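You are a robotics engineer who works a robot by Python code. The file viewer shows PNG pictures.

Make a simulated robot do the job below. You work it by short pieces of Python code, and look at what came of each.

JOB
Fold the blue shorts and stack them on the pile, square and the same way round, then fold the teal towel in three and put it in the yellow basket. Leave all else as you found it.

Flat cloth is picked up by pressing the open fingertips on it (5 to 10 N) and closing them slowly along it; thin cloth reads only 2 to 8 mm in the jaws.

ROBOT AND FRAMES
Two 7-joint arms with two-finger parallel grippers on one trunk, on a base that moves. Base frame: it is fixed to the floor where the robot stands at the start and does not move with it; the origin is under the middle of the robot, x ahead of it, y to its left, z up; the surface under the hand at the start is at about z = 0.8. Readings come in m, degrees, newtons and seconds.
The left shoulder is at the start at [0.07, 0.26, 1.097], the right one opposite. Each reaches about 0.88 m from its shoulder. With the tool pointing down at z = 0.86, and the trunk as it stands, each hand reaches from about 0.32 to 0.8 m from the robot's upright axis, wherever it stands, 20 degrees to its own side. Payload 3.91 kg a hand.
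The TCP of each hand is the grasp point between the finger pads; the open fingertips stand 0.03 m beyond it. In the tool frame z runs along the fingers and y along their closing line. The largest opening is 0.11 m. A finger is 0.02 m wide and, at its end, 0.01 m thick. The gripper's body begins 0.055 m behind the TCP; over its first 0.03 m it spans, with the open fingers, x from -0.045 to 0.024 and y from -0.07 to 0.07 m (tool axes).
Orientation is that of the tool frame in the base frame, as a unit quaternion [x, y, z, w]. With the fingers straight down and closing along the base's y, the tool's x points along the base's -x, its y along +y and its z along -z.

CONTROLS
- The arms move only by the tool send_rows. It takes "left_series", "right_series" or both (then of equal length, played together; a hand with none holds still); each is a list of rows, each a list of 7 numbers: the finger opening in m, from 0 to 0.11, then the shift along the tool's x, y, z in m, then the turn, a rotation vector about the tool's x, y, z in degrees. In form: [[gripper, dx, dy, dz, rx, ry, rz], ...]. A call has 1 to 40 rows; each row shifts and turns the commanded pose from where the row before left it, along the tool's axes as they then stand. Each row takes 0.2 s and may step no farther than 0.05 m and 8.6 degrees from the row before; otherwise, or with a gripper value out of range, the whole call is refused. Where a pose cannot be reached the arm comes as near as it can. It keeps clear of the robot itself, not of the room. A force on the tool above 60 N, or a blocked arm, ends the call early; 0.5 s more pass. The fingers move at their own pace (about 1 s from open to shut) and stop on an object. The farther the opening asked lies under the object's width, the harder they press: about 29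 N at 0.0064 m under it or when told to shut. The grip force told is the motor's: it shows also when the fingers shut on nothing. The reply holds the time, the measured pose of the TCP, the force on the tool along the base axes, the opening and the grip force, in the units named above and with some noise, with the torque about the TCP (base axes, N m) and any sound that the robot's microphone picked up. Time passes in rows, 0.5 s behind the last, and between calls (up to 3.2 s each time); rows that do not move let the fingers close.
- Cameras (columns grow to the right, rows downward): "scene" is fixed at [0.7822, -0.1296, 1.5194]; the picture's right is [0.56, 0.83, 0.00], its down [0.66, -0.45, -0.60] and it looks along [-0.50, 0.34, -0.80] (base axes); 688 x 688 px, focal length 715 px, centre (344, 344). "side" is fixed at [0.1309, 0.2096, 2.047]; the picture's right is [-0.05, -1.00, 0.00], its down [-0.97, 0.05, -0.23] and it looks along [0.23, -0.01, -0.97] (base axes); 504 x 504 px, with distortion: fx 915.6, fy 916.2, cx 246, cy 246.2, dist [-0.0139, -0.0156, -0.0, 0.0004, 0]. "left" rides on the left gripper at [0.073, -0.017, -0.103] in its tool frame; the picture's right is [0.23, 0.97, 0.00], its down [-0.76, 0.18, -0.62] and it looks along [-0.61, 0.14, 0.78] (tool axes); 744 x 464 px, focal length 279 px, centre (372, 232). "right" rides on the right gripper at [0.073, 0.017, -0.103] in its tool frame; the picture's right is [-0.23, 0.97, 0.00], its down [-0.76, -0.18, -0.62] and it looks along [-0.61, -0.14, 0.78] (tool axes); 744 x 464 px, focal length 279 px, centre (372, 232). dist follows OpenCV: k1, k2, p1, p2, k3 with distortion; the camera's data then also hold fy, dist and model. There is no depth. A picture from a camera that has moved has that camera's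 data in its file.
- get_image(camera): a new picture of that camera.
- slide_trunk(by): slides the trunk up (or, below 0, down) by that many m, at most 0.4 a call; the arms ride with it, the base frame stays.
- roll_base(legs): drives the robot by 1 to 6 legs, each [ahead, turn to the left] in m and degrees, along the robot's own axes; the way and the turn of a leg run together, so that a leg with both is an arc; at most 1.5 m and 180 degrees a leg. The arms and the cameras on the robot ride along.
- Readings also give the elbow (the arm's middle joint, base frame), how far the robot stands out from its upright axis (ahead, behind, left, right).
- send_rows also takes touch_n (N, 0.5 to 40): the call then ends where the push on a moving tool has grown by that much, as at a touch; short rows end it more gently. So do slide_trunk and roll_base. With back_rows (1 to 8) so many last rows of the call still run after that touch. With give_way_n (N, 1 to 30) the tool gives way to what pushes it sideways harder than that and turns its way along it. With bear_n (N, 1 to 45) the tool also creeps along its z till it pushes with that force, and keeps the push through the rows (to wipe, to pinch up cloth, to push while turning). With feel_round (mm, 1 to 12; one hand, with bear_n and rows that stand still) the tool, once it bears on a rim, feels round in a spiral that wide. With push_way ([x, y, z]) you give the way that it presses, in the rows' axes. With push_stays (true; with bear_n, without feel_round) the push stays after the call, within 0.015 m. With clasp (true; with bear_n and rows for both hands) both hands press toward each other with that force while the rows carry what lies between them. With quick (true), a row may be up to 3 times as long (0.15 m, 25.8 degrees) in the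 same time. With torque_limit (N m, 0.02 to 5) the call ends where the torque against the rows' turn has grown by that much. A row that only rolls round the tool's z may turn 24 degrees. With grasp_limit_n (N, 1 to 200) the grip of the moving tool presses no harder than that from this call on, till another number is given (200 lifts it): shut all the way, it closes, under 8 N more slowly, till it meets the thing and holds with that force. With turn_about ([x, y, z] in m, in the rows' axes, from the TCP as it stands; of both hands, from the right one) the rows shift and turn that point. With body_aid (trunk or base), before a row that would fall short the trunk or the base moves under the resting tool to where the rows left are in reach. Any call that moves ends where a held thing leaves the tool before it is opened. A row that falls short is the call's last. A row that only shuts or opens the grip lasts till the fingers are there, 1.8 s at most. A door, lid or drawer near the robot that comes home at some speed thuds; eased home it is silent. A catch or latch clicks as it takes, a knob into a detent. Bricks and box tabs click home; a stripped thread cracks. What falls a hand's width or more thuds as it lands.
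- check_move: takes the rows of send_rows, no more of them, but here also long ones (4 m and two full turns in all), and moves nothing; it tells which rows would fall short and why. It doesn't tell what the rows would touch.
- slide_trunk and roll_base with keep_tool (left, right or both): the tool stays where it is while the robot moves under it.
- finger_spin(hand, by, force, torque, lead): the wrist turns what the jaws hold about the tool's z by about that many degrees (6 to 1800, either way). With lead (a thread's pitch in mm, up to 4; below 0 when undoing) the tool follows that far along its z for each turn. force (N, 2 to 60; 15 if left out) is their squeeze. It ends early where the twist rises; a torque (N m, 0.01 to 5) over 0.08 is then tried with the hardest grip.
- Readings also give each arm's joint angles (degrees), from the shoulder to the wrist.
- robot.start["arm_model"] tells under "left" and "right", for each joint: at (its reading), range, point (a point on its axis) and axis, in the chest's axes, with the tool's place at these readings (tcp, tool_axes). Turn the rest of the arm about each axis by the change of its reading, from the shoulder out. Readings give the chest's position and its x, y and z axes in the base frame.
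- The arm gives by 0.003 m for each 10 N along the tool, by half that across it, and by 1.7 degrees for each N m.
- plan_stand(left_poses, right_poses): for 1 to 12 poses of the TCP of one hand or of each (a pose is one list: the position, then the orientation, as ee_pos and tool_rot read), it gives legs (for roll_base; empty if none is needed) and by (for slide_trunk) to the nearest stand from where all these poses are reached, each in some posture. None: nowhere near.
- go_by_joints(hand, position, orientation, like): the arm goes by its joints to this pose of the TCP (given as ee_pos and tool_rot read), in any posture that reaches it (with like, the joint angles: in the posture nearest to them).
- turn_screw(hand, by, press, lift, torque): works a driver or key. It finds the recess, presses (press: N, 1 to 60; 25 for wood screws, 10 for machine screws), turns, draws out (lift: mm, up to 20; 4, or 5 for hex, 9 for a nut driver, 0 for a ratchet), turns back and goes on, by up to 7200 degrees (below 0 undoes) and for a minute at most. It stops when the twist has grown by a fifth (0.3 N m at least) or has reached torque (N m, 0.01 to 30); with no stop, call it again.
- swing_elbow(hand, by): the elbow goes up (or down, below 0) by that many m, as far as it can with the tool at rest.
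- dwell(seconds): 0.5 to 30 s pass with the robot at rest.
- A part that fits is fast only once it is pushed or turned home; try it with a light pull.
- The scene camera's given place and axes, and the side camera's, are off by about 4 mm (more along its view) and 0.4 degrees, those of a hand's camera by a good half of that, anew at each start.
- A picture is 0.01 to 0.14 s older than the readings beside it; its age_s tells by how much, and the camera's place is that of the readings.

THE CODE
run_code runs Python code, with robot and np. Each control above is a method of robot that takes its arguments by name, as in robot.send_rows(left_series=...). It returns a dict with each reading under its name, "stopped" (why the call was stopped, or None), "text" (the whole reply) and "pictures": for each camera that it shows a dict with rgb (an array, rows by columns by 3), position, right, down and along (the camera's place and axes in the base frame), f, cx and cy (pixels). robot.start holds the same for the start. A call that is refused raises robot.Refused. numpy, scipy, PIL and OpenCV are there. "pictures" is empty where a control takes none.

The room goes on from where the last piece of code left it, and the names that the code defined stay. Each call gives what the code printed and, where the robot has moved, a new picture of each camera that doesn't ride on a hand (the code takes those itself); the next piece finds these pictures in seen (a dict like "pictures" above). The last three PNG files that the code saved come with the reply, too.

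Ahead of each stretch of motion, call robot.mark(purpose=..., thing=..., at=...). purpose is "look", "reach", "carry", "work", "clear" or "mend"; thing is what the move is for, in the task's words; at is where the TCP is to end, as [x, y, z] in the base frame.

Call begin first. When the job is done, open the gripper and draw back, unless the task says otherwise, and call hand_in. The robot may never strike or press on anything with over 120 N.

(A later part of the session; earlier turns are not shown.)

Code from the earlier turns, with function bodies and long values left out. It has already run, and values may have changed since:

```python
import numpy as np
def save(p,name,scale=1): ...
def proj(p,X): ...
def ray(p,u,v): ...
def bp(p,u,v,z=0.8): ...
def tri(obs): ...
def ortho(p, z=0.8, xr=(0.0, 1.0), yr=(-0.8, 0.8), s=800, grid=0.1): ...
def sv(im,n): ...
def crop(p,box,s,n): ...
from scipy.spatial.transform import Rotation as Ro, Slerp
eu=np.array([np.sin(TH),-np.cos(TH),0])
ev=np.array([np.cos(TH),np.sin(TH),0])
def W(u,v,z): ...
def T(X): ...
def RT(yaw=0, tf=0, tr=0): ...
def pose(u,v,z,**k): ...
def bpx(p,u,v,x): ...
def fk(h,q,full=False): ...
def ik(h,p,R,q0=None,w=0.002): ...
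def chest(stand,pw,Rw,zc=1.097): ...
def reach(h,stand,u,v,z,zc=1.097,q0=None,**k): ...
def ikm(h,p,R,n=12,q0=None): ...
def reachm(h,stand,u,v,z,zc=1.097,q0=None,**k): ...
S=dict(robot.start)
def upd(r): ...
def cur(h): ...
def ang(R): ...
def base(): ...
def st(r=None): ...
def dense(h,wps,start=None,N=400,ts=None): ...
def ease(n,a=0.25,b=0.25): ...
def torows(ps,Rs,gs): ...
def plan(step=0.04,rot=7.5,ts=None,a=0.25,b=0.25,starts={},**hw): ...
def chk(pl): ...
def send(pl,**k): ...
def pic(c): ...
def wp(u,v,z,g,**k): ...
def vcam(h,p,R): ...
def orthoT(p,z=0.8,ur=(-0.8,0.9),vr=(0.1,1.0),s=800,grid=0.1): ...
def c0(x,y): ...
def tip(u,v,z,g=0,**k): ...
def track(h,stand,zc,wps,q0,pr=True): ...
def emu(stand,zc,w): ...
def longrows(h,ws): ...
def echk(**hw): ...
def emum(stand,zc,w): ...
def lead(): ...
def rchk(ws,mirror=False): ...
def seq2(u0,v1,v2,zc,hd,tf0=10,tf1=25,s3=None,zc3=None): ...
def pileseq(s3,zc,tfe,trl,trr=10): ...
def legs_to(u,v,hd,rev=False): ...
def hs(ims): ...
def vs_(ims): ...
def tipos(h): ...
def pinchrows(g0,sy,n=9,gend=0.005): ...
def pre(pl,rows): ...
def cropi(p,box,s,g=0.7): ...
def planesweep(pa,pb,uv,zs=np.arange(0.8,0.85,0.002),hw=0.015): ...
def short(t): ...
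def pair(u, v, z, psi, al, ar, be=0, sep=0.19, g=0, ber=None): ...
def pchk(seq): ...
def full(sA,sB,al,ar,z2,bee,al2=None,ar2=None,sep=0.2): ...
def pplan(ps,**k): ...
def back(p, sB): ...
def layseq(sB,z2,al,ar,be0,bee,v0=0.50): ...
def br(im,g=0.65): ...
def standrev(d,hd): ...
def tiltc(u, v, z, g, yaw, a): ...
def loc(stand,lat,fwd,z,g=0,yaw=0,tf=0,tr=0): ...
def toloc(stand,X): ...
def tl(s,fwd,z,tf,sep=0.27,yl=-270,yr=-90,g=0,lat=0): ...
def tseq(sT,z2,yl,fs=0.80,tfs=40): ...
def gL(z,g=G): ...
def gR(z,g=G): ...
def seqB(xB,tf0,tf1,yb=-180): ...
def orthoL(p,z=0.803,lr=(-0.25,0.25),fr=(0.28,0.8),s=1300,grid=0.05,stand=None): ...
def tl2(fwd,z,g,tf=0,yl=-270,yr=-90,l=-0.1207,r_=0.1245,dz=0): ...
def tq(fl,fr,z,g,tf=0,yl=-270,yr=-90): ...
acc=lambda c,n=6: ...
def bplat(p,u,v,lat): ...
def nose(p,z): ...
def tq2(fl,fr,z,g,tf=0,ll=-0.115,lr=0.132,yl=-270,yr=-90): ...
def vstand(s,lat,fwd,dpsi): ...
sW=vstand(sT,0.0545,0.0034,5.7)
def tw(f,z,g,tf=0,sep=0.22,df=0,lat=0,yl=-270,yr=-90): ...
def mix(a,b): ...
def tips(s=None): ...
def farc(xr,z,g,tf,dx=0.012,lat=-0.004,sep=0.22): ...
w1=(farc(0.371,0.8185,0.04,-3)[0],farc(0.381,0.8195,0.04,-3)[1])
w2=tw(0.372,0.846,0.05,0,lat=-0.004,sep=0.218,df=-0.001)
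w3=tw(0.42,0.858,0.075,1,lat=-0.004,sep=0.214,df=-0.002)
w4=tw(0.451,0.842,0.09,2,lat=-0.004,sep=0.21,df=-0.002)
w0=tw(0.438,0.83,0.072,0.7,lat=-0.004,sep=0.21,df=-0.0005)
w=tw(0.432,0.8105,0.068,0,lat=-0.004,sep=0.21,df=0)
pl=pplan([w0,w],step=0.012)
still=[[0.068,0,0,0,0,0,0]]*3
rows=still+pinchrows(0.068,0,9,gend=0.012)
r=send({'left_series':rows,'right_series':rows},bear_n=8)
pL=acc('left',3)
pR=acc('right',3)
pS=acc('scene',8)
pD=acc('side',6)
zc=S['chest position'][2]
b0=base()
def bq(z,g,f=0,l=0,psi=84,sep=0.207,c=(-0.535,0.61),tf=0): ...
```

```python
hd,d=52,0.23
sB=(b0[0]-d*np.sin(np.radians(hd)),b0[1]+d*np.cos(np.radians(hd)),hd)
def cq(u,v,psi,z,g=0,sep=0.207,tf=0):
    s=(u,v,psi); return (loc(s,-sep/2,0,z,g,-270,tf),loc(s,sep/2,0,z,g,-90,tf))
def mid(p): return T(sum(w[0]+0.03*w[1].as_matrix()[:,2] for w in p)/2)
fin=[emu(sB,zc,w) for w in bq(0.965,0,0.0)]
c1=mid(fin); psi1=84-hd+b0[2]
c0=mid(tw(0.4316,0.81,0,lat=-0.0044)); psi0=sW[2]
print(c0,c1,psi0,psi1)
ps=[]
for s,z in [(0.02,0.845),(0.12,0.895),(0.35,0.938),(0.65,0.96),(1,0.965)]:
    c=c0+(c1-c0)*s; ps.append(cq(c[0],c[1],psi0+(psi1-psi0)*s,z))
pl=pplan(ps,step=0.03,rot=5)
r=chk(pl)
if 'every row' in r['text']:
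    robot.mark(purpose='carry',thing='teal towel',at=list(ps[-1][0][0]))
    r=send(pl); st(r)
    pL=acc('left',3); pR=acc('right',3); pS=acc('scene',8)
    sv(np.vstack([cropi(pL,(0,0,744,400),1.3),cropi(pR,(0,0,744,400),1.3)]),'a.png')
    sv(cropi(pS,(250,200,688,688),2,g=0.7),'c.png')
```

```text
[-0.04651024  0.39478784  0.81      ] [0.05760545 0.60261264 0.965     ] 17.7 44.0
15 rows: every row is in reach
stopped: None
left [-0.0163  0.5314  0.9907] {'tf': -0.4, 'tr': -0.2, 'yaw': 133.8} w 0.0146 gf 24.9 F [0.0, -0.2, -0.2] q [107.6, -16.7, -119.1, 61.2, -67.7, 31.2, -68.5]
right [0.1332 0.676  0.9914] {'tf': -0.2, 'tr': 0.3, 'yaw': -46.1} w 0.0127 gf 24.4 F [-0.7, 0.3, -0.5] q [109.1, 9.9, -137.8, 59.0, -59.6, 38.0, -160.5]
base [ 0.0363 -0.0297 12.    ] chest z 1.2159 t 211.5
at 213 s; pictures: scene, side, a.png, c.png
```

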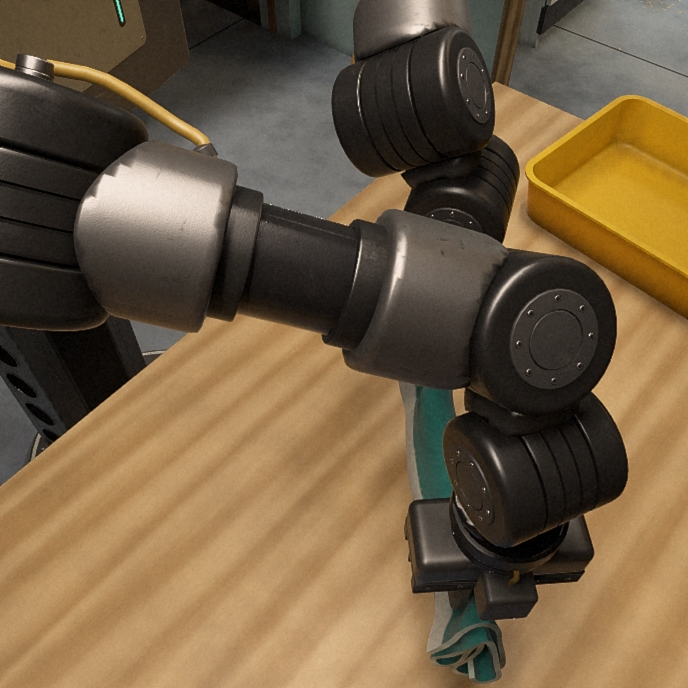

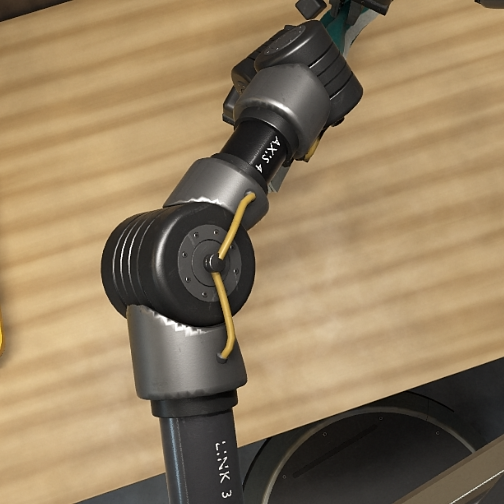

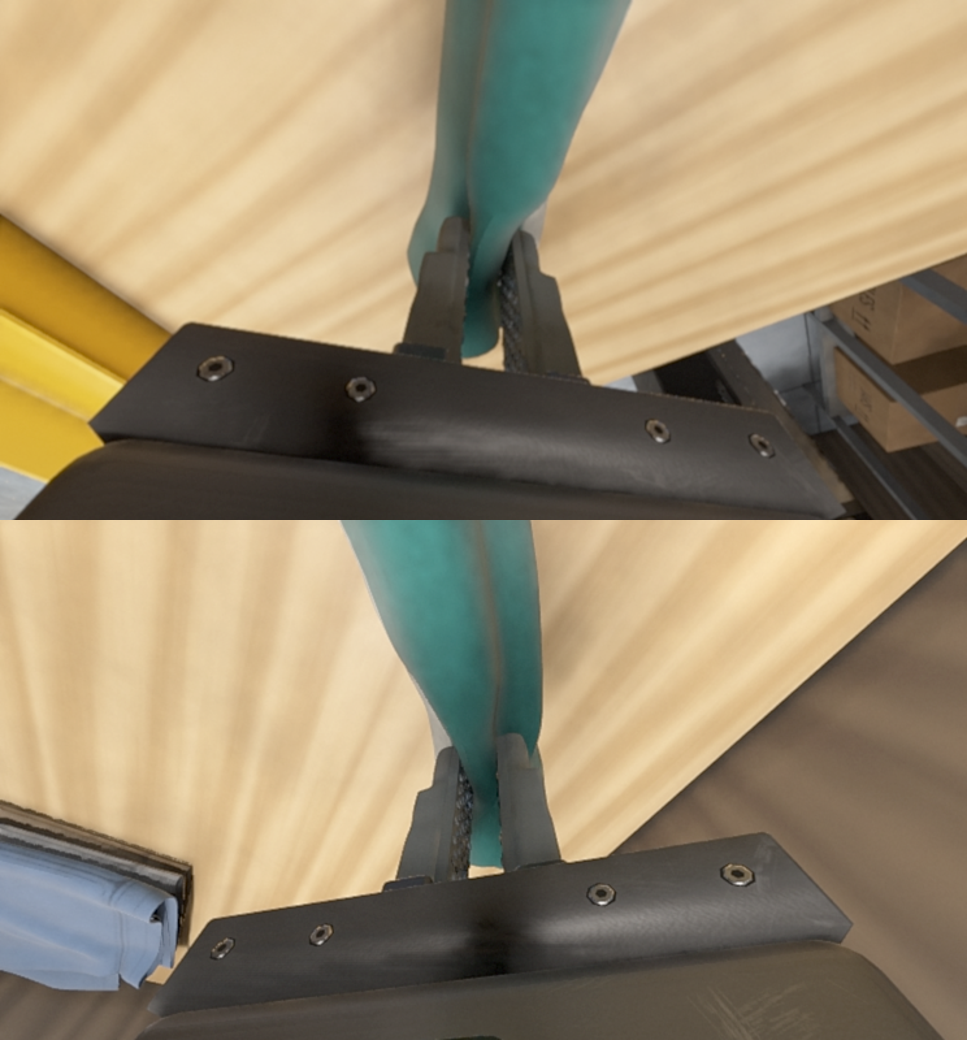

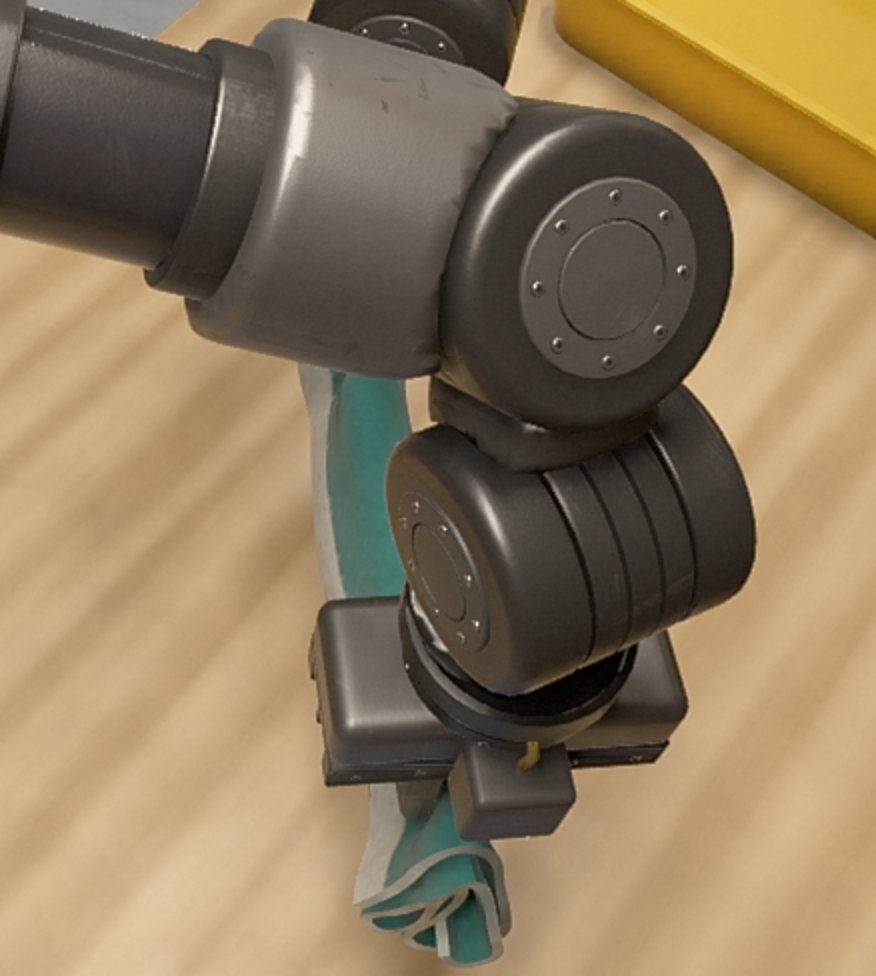

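```python
sH=(c1[0],c1[1],psi1)
def onplane(p,px,stand,lat):
    a=toloc(stand,p['position']); b=toloc(stand,bp(p,*px,z=0.8)); t=(lat-a[0])/(b[0]-a[0]); return a+t*(b-a)
for nm,px in [('hinge2',(485,682.5)),('hinge1',(432,656.5)),('apex',(485,622))]:
    print(nm,[np.round(onplane(pS,px,sH,l),3) for l in (0.143,0.15)])
sv(cropi(pS,(410,590,530,688),8,g=0.6),'a.png')
```

```text
hinge2 [array([0.143, 0.028, 0.812]), array([0.15 , 0.021, 0.848])]
hinge1 [array([ 0.143, -0.032,  0.922]), array([ 0.15 , -0.036,  0.952])]
apex [array([ 0.143, -0.004,  1.008]), array([ 0.15 , -0.009,  1.034])]
at 213 s; pictures: a.png
```

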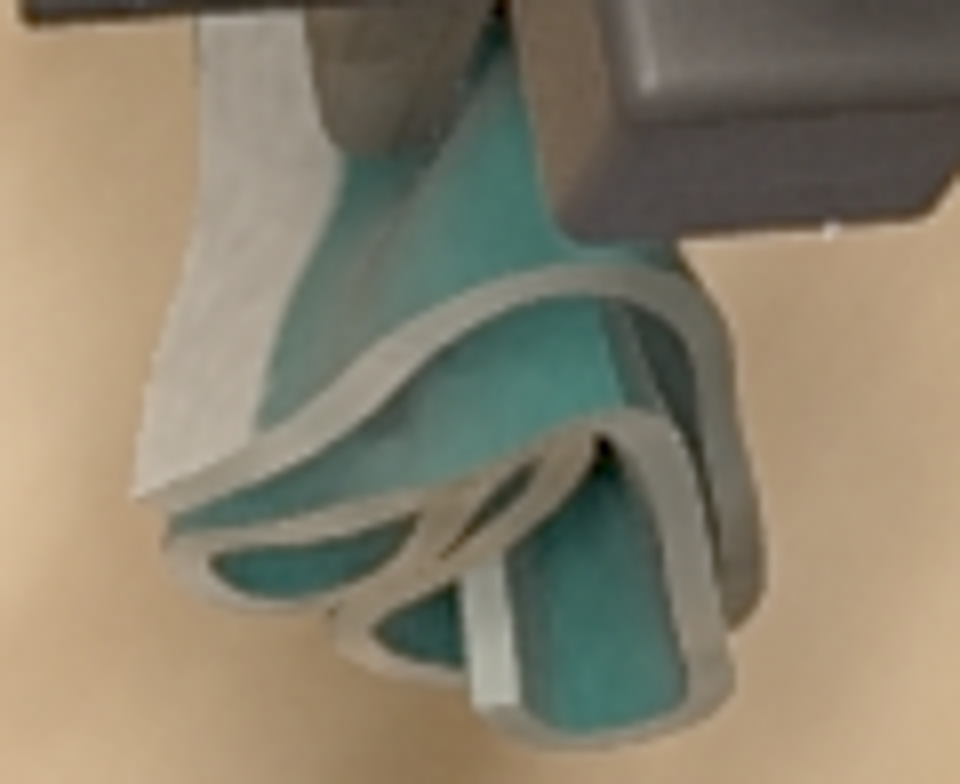

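```python
ps=[cq(c1[0],c1[1],psi1,0.986)]
pl=pplan(ps,step=0.015)
r=chk(pl)
if 'every row' in r['text']:
    tgt=bq(0.986,0)[0][0]
    robot.mark(purpose='carry',thing='teal towel',at=list(tgt))
    r=send(pl)
    r=upd(robot.roll_base(legs=[[0,40],[0.23,0]])); st(r)
    pL=acc('left',3); pR=acc('right',3); pS=acc('scene',8); pD=acc('side',4)
    sv(np.vstack([cropi(pL,(0,0,744,400),1.3),cropi(pR,(0,0,744,400),1.3)]),'a.png')
    sv(cropi(pS,(388,0,688,360),2.8,g=0.7),'c.png')
```

```text
2 rows: every row is in reach
stopped: None
left [-0.5479  0.5082  1.0167] {'tf': 0.3, 'tr': -0.2, 'yaw': 174.2} w 0.012 gf 24.7 F [0.1, -0.2, -0.2] q [110.2, -15.8, -117.4, 62.7, -68.8, 31.9, -67.9]
right [-0.5263  0.7146  1.0167] {'tf': 0.2, 'tr': -0.2, 'yaw': -6.2} w 0.0122 gf 22.8 F [-0.5, 0.3, -0.2] q [111.6, 10.1, -137.7, 59.9, -60.7, 39.4, -160.6]
base [-0.1444  0.1165 52.    ] chest z 1.2159 t 217.6
at 218 s; pictures: scene, side, a.png, c.png
```

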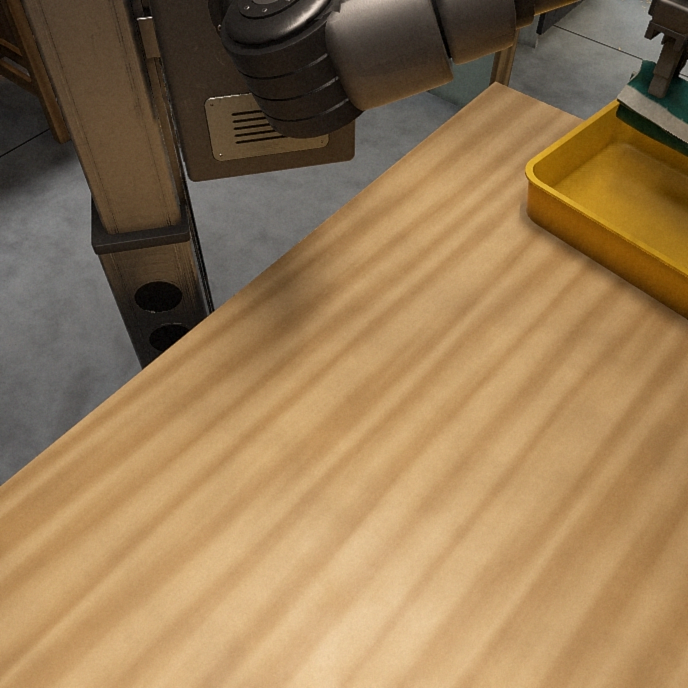

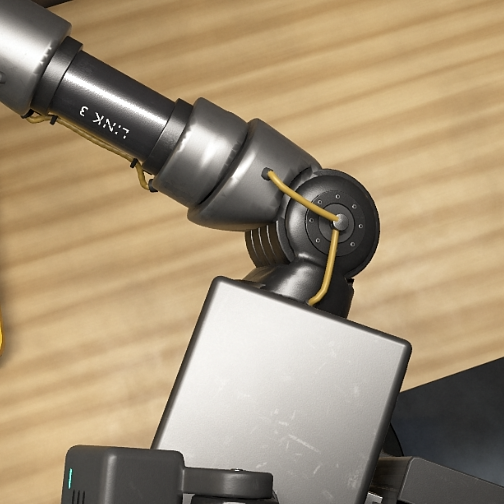

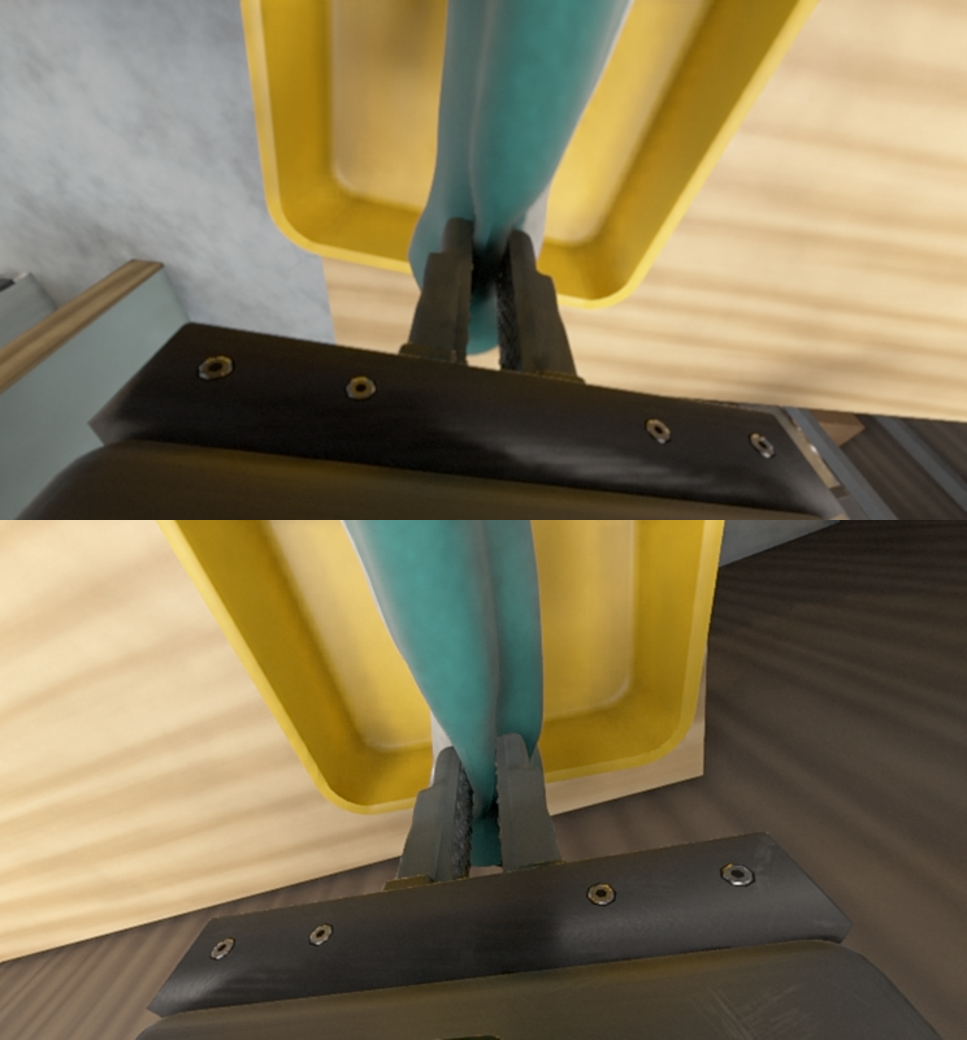

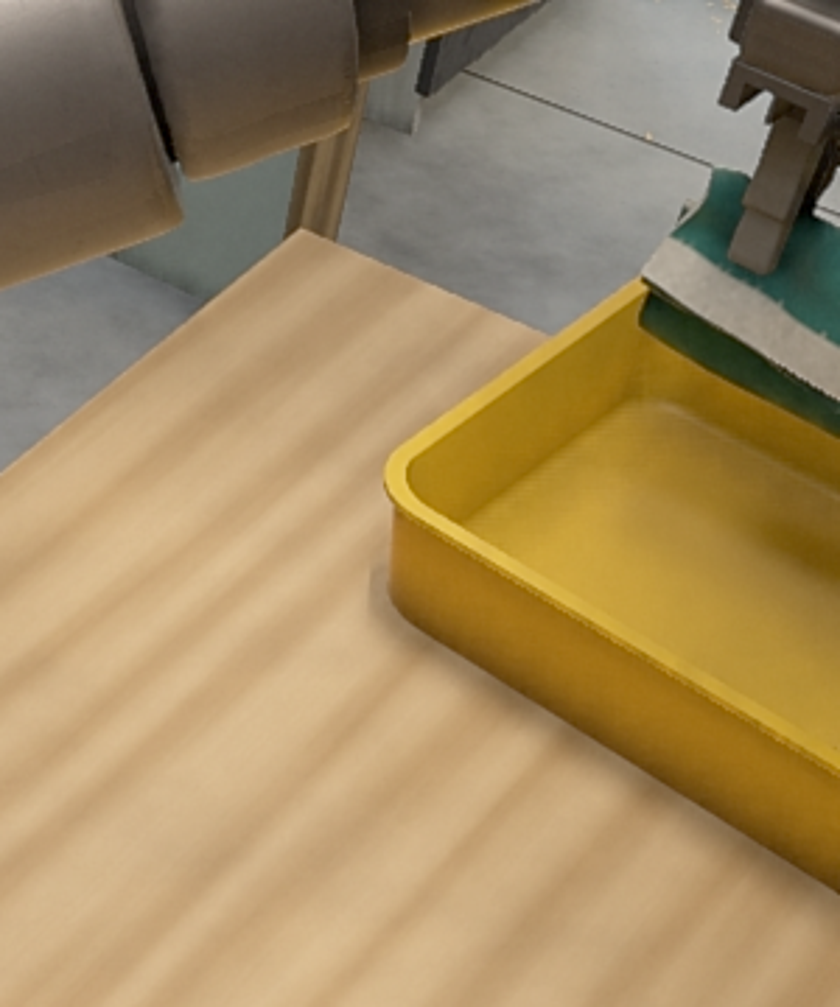

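```python
sK=(-0.535,0.61,84)
tips(sK)
pS=acc('scene',14)
def onf(p,px,stand,f):
    a=toloc(stand,p['position']); b=toloc(stand,bp(p,*px,z=0.8)); t=(f-a[1])/(b[1]-a[1]); return a+t*(b-a)
for nm,px in [('stripe corner',(388+642/2.8,278/2.8)),('low corner',(388+640/2.8,325/2.8)),('low mid',(388+835/2.8,433/2.8)),('stripe mid',(388+835/2.8,398/2.8))]:
    print(nm,[np.round(onf(pS,px,sK,f),3) for f in (-0.035,-0.01,0.015)])
sv(cropi(pS,(590,40,688,170),8,g=0.6),'a.png')
a=orthoL(pL,z=0.805,lr=(-0.25,0.0),fr=(-0.2,0.2),s=2000,grid=0.02,stand=sK); b=orthoL(pR,z=0.805,lr=(0.0,0.25),fr=(-0.2,0.2),s=2000,grid=0.02,stand=sK)
sv(hs([a,b]),'b.png')
a=orthoL(pL,z=0.88,lr=(-0.25,0.0),fr=(-0.2,0.2),s=2000,grid=0.02,stand=sK); b=orthoL(pR,z=0.88,lr=(0.0,0.25),fr=(-0.2,0.2),s=2000,grid=0.02,stand=sK)
sv(hs([a,b]),'c.png')
```

```text
left [-0.1024  0.0023  0.9867] w 0.012 F [0.1, -0.2, -0.2]
right [0.105  0.0024 0.9867] w 0.0122 F [-0.5, 0.3, -0.2]
stripe corner [array([-0.142, -0.035,  0.968]), array([-0.153, -0.01 ,  0.952]), array([-0.163,  0.015,  0.935])]
low corner [array([-0.136, -0.035,  0.946]), array([-0.146, -0.01 ,  0.929]), array([-0.156,  0.015,  0.912])]
low mid [array([-0.032, -0.035,  0.943]), array([-0.039, -0.01 ,  0.925]), array([-0.046,  0.015,  0.907])]
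stripe mid [array([-0.038, -0.035,  0.958]), array([-0.046, -0.01 ,  0.941]), array([-0.053,  0.015,  0.924])]
at 218 s; pictures: a.png, b.png, c.png
```

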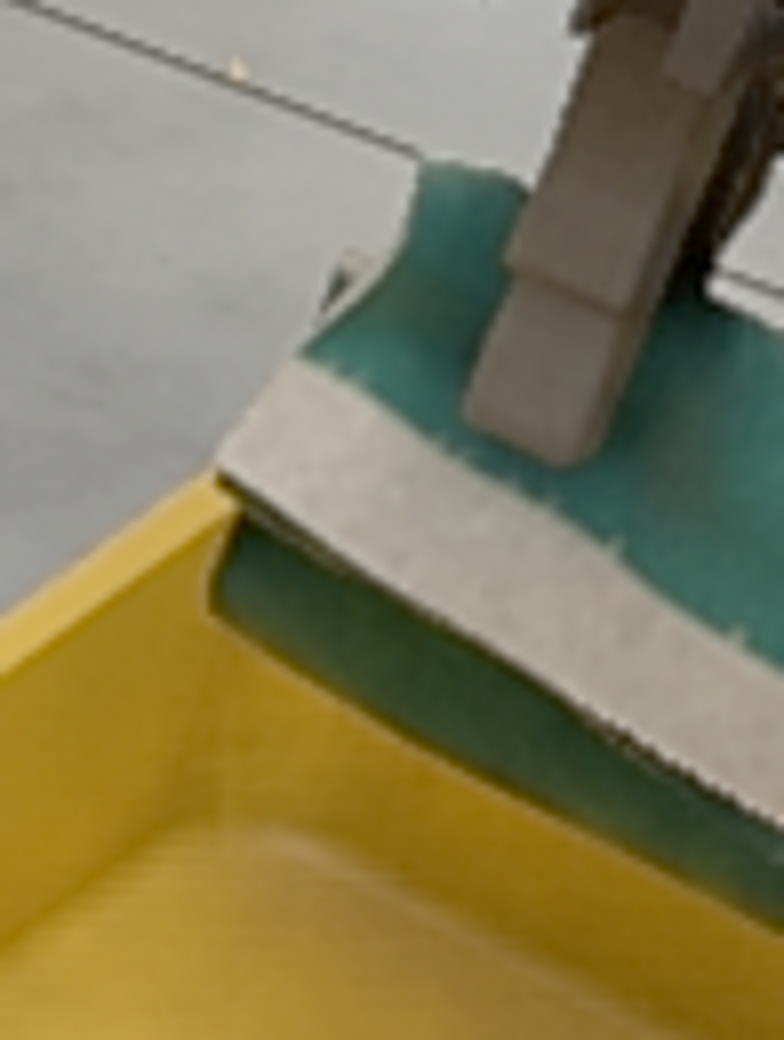

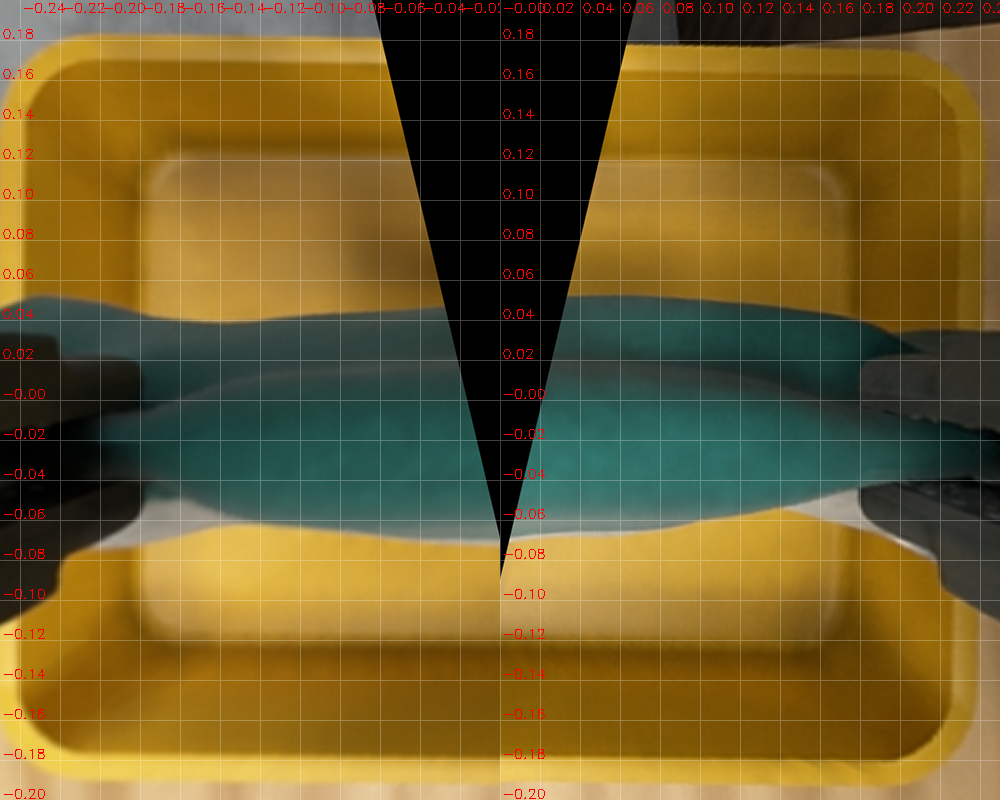

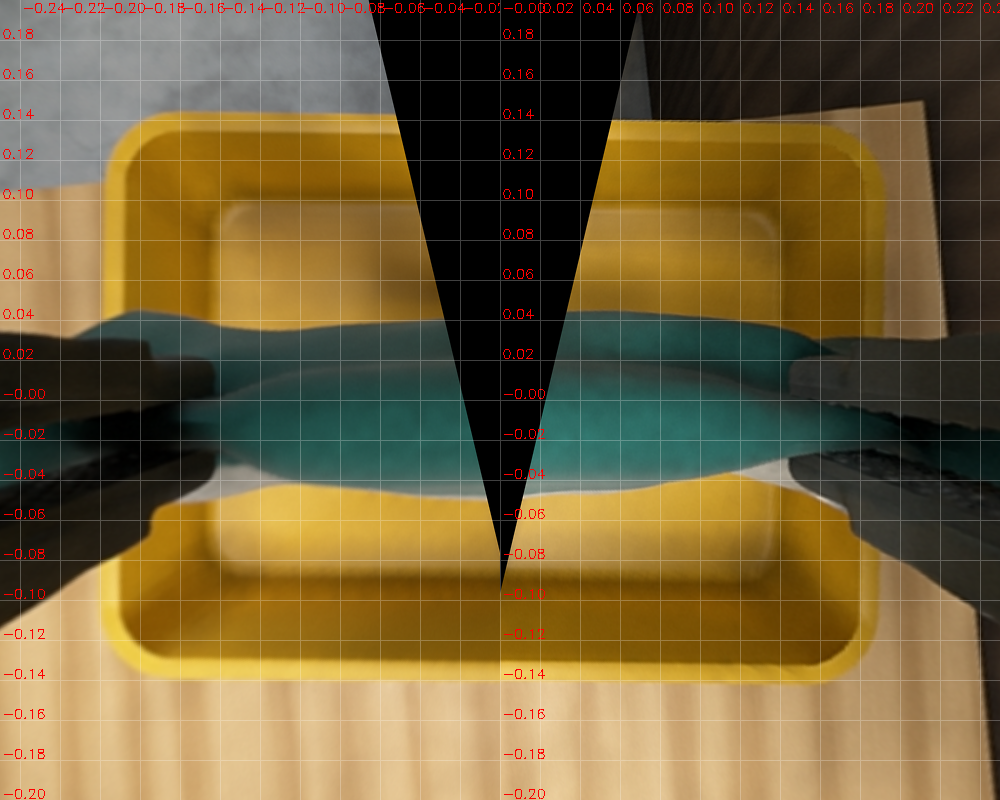

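```python
P=[(0.018,0.935),(0.027,0.888),(0.005,0.872),(-0.022,0.856),(-0.036,0.839),(-0.030,0.823)]
ps=[bq(z,0,f,-0.002) for f,z in P]
pl=pplan(ps,ts=[0,3.2,6.4,8.8,11.4,13.6,15.5],step=0.025,rot=5,a=0.15,b=0.15)
r=chk(pl)
if 'every row' in r['text']:
    robot.mark(purpose='carry',thing='teal towel',at=list(ps[-1][0][0]))
    r=send(pl); print(r['stopped']); tips(sK); print(S['left_wrist_torque'],S['right_wrist_torque'])
    pL=acc('left',3); pR=acc('right',3); pS=acc('scene',8)
    sv(np.vstack([cropi(pL,(50,0,700,330),1.5),cropi(pR,(50,0,700,330),1.5)]),'a.png')
    sv(cropi(pS,(508,70,688,280),4.5,g=0.7),'c.png')
```

```text
12 rows: every row is in reach
None
left [-0.1055 -0.0293  0.8223] w 0.0118 F [-0.1, -0.4, 1.3]
right [ 0.1016 -0.0277  0.8245] w 0.0125 F [-0.8, 1.8, 6.0]
[0.04, -0.03, -0.11] [-0.06, 0.05, -0.07]
at 221 s; pictures: scene, side, a.png, c.png
```

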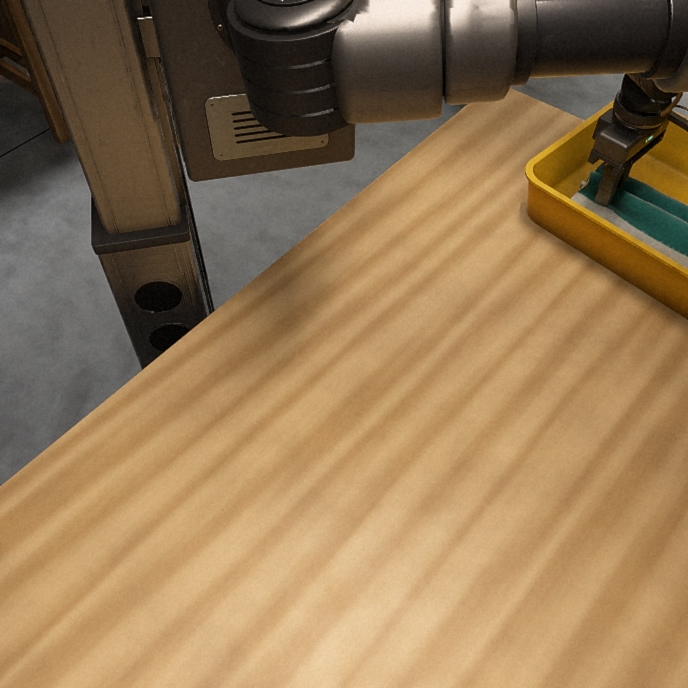

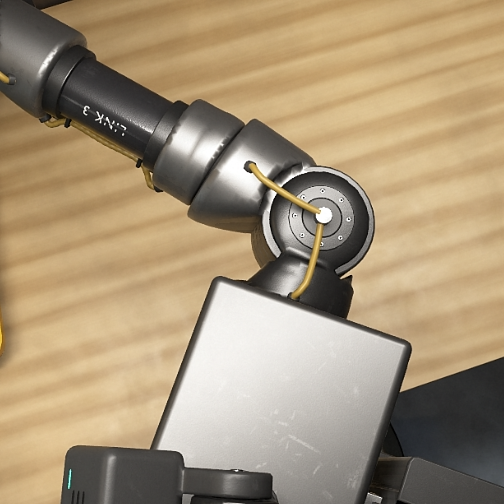

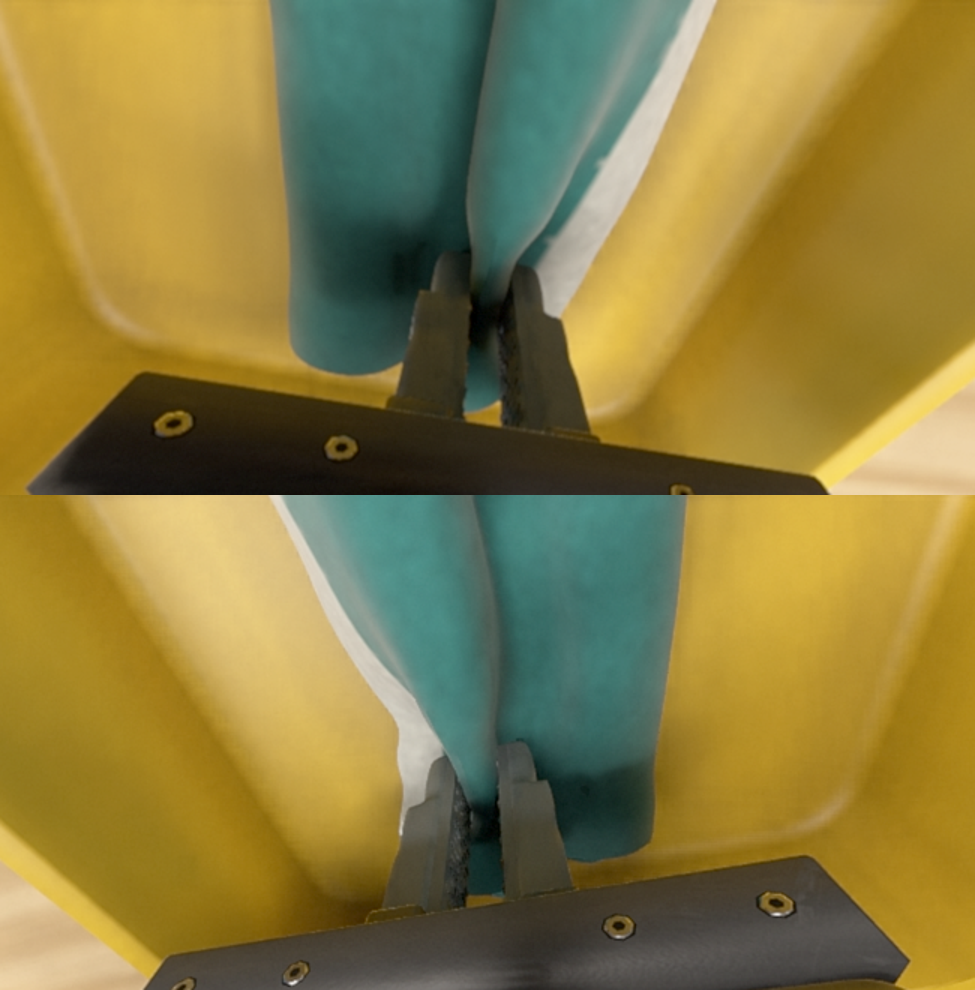

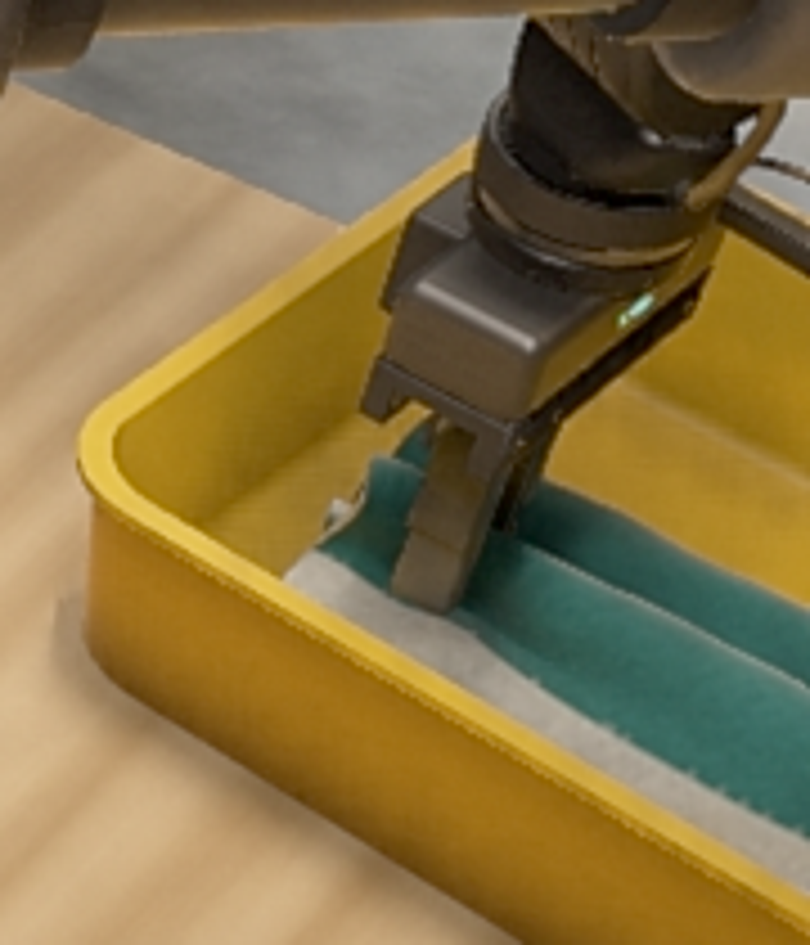

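```python
a=orthoL(pL,z=0.82,lr=(-0.2,0.0),fr=(-0.13,0.13),s=2600,grid=0.02,stand=sK); b=orthoL(pR,z=0.82,lr=(0.0,0.2),fr=(-0.13,0.13),s=2600,grid=0.02,stand=sK)
sv(hs([a,b]),'b.png')
Rk=Ro.from_rotvec([0,0,np.radians(84)])
el=Rk.apply(eu); ef=Rk.apply(ev)
def lever(h):
    F=np.array(S[h+'_ft_force']); M=np.array(S[h+'_wrist_torque'])
    print(h,'F(l,f,z)',np.round([F@el,F@ef,F[2]],2),'M(l,f,z)',np.round([M@el,M@ef,M[2]],3),'contact f offset',np.round((M@el-0.03*(F@ef))/max(F[2],1),4))
lever('left'); lever('right')
# basket floor height from its near floor corner, seen by two cameras
sv(cropi(acc('scene',14),(560,140,650,230),10,g=0.7),'a.png')
```

```text
left F(l,f,z) [-0.17 -0.38  1.3 ] M(l,f,z) [ 0.034 -0.036 -0.11 ] contact f offset 0.0352
right F(l,f,z) [-0.49  1.91  6.  ] M(l,f,z) [-0.051  0.059 -0.07 ] contact f offset -0.018
at 221 s; pictures: b.png, a.png
```

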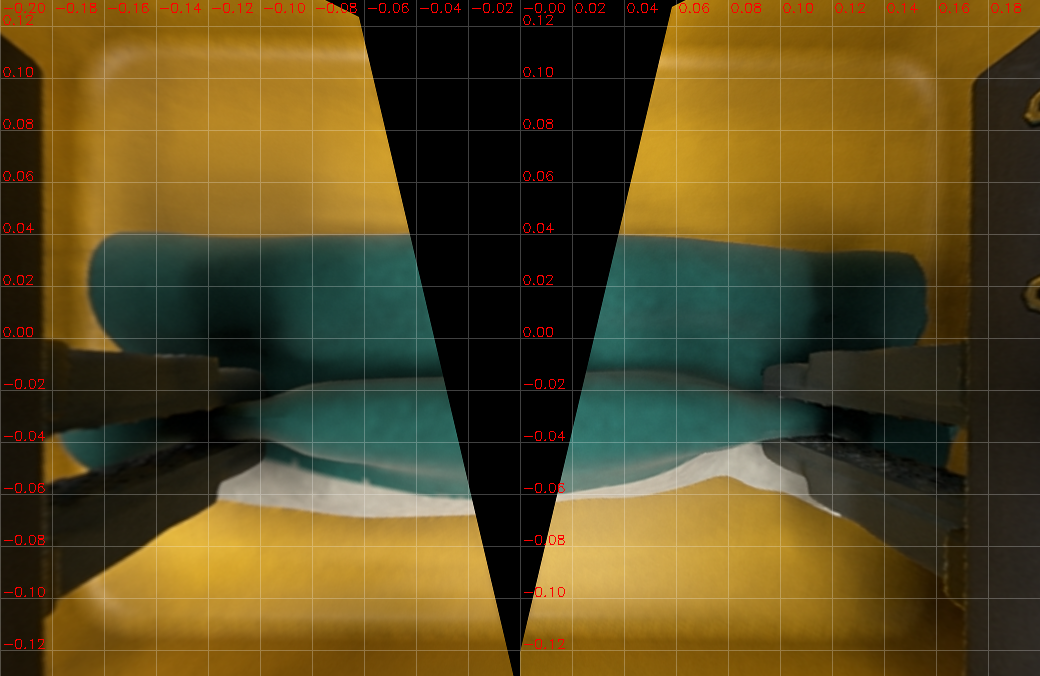

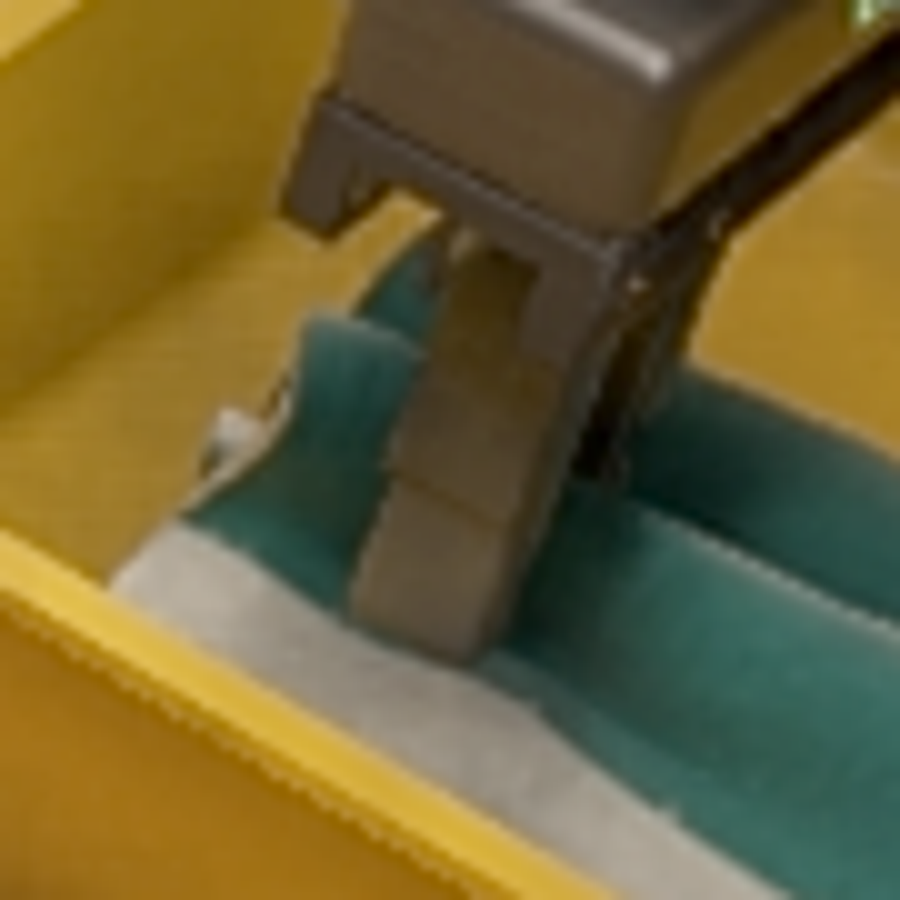

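```python
pS=acc('scene',24)
for nm,px in [('white bit top',(560+23,140+41.5)),('white bit low',(560+20.5,140+47)),('B apex',(560+31,140+32)),('B stripe inner',(560+18.5,140+52)),('B edge',(560+11,140+58.5)),('near fingertip',(560+36,140+61))]:
    print(nm,[np.round(onplane(pS,px,sK,l),3) for l in (-0.148,-0.153,-0.158)])
for h in ['left']:
    p,R=cur(h)
    print(proj(pS,p+R.apply([-0.01,0.016,0.03]))[0],proj(pS,p+R.apply([0.01,0.016,0.03]))[0])
sv(cropi(pS,(565,160,615,210),18,g=0.7),'a.png')
pL=acc('left',8); pR=acc('right',8)
sv(np.vstack([cropi(pL,(330,60,560,300),3,g=0.8),cropi(pR,(200,60,430,300),3,g=0.8)]),'b.png')
```

```text
white bit top [array([-0.148, -0.041,  0.832]), array([-0.153, -0.029,  0.822]), array([-0.158, -0.017,  0.812])]
white bit low [array([-0.148, -0.043,  0.823]), array([-0.153, -0.031,  0.813]), array([-0.158, -0.02 ,  0.803])]
B apex [array([-0.148, -0.025,  0.84 ]), array([-0.153, -0.013,  0.83 ]), array([-0.158, -0.001,  0.821])]
B stripe inner [array([-0.148, -0.044,  0.814]), array([-0.153, -0.032,  0.804]), array([-0.158, -0.021,  0.794])]
B edge [array([-0.148, -0.062,  0.813]), array([-0.153, -0.051,  0.803]), array([-0.158, -0.039,  0.792])]
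near fingertip [array([-0.148,  0.032,  0.75 ]), array([-0.153,  0.045,  0.739]), array([-0.158,  0.058,  0.727])]
[598.30872423 199.02050225] [610.17718376 205.83627088]
at 221 s; pictures: a.png, b.png
```

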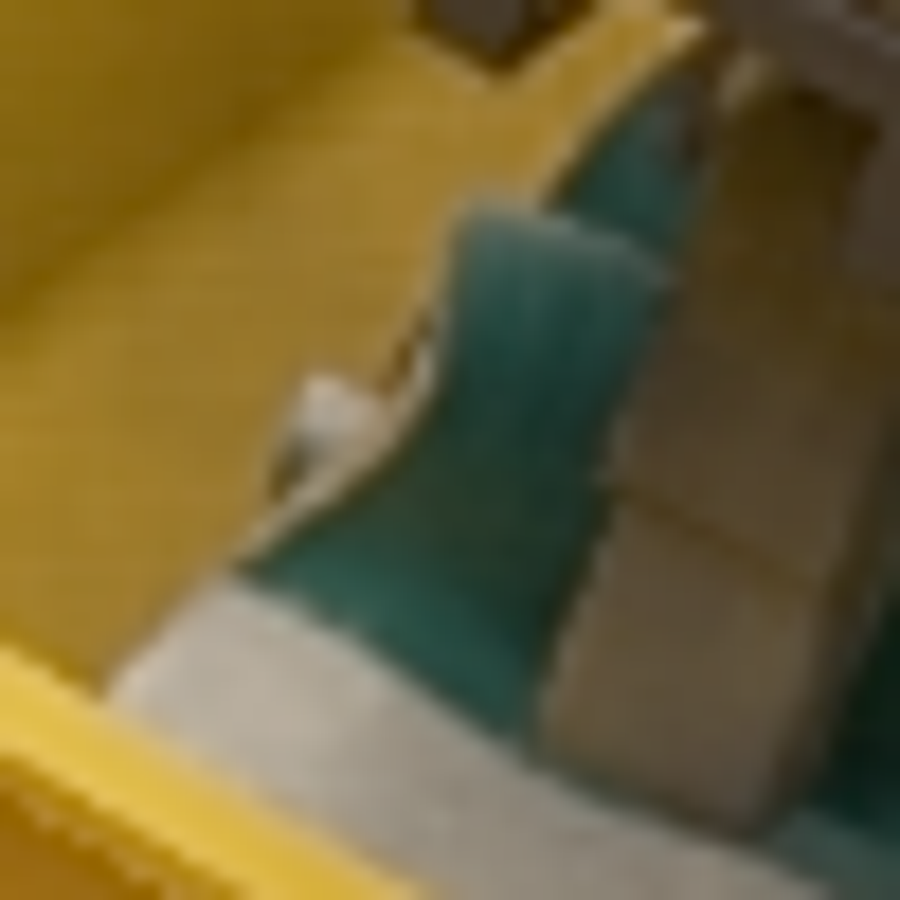

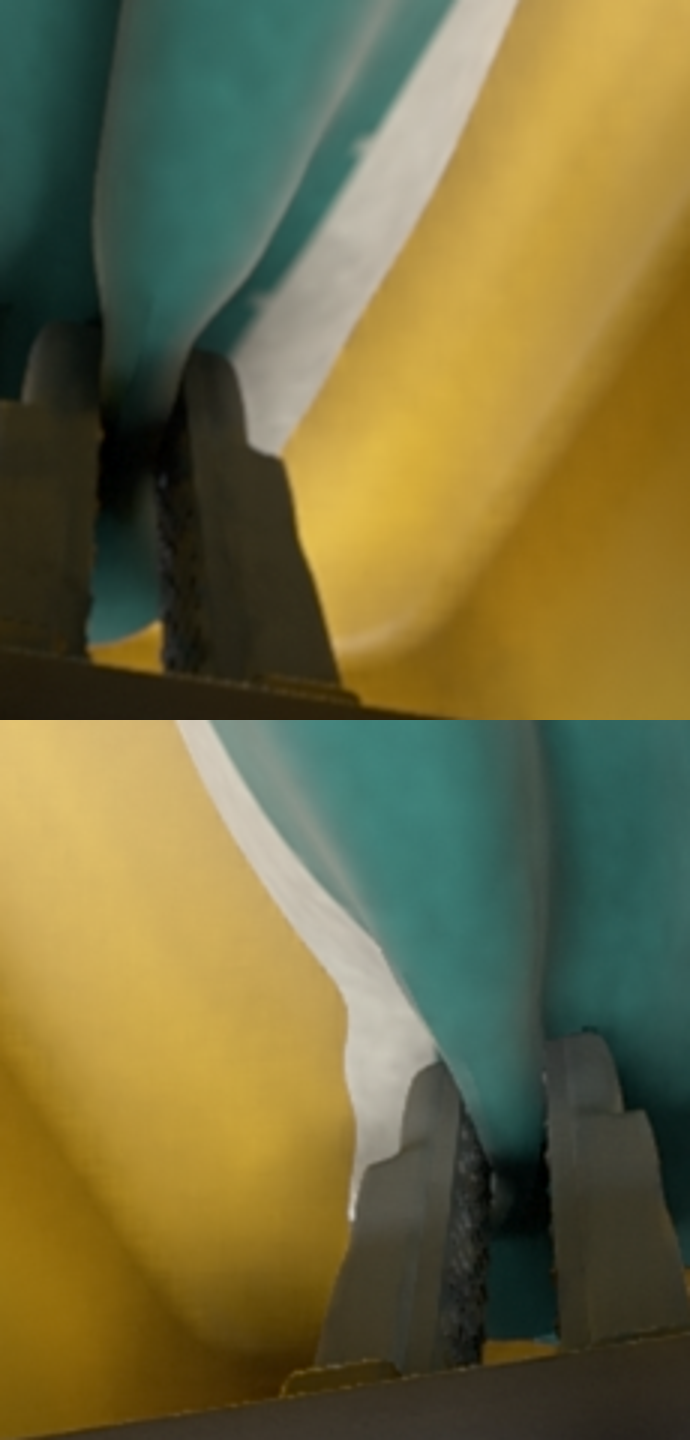

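```python
def kq(fl,fr,zl,zr,g,tf=0,tfr=None):
    return (loc(sK,-0.1055,fl,zl,g,-270,tf),loc(sK,0.1016,fr,zr,g,-90,tf if tfr is None else tfr))
w1=kq(-0.029,-0.028,0.827,0.8285,0.022)
w2=kq(-0.021,-0.019,0.829,0.830,0.058)
pl=pplan([w1,w2],ts=[0,2,5],step=0.004,rot=5,a=0.1,b=0.1)
r=chk(pl)
if 'every row' in r['text']:
    robot.mark(purpose='carry',thing='teal towel',at=list(w2[0][0]))
    r=send(pl); print(r['stopped']); tips(sK)
    pL=acc('left',5); pR=acc('right',5); pS=acc('scene',14)
    sv(np.vstack([cropi(pL,(150,0,620,300),2),cropi(pR,(130,0,600,300),2)]),'a.png')
    a=orthoL(pL,z=0.817,lr=(-0.2,0.0),fr=(-0.13,0.13),s=2600,grid=0.02,stand=sK); b=orthoL(pR,z=0.817,lr=(0.0,0.2),fr=(-0.13,0.13),s=2600,grid=0.02,stand=sK)
    sv(hs([a,b]),'b.png')
    sv(cropi(pS,(558,140,688,270),7,g=0.7),'c.png')
```

```text
6 rows: every row is in reach
None
left [-0.1052 -0.0208  0.8288] w 0.0583 F [-0.2, -0.4, -0.1]
right [ 0.1014 -0.0209  0.827 ] w 0.0583 F [-0.1, 0.0, 0.1]
at 223 s; pictures: scene, side, a.png, b.png, c.png
```

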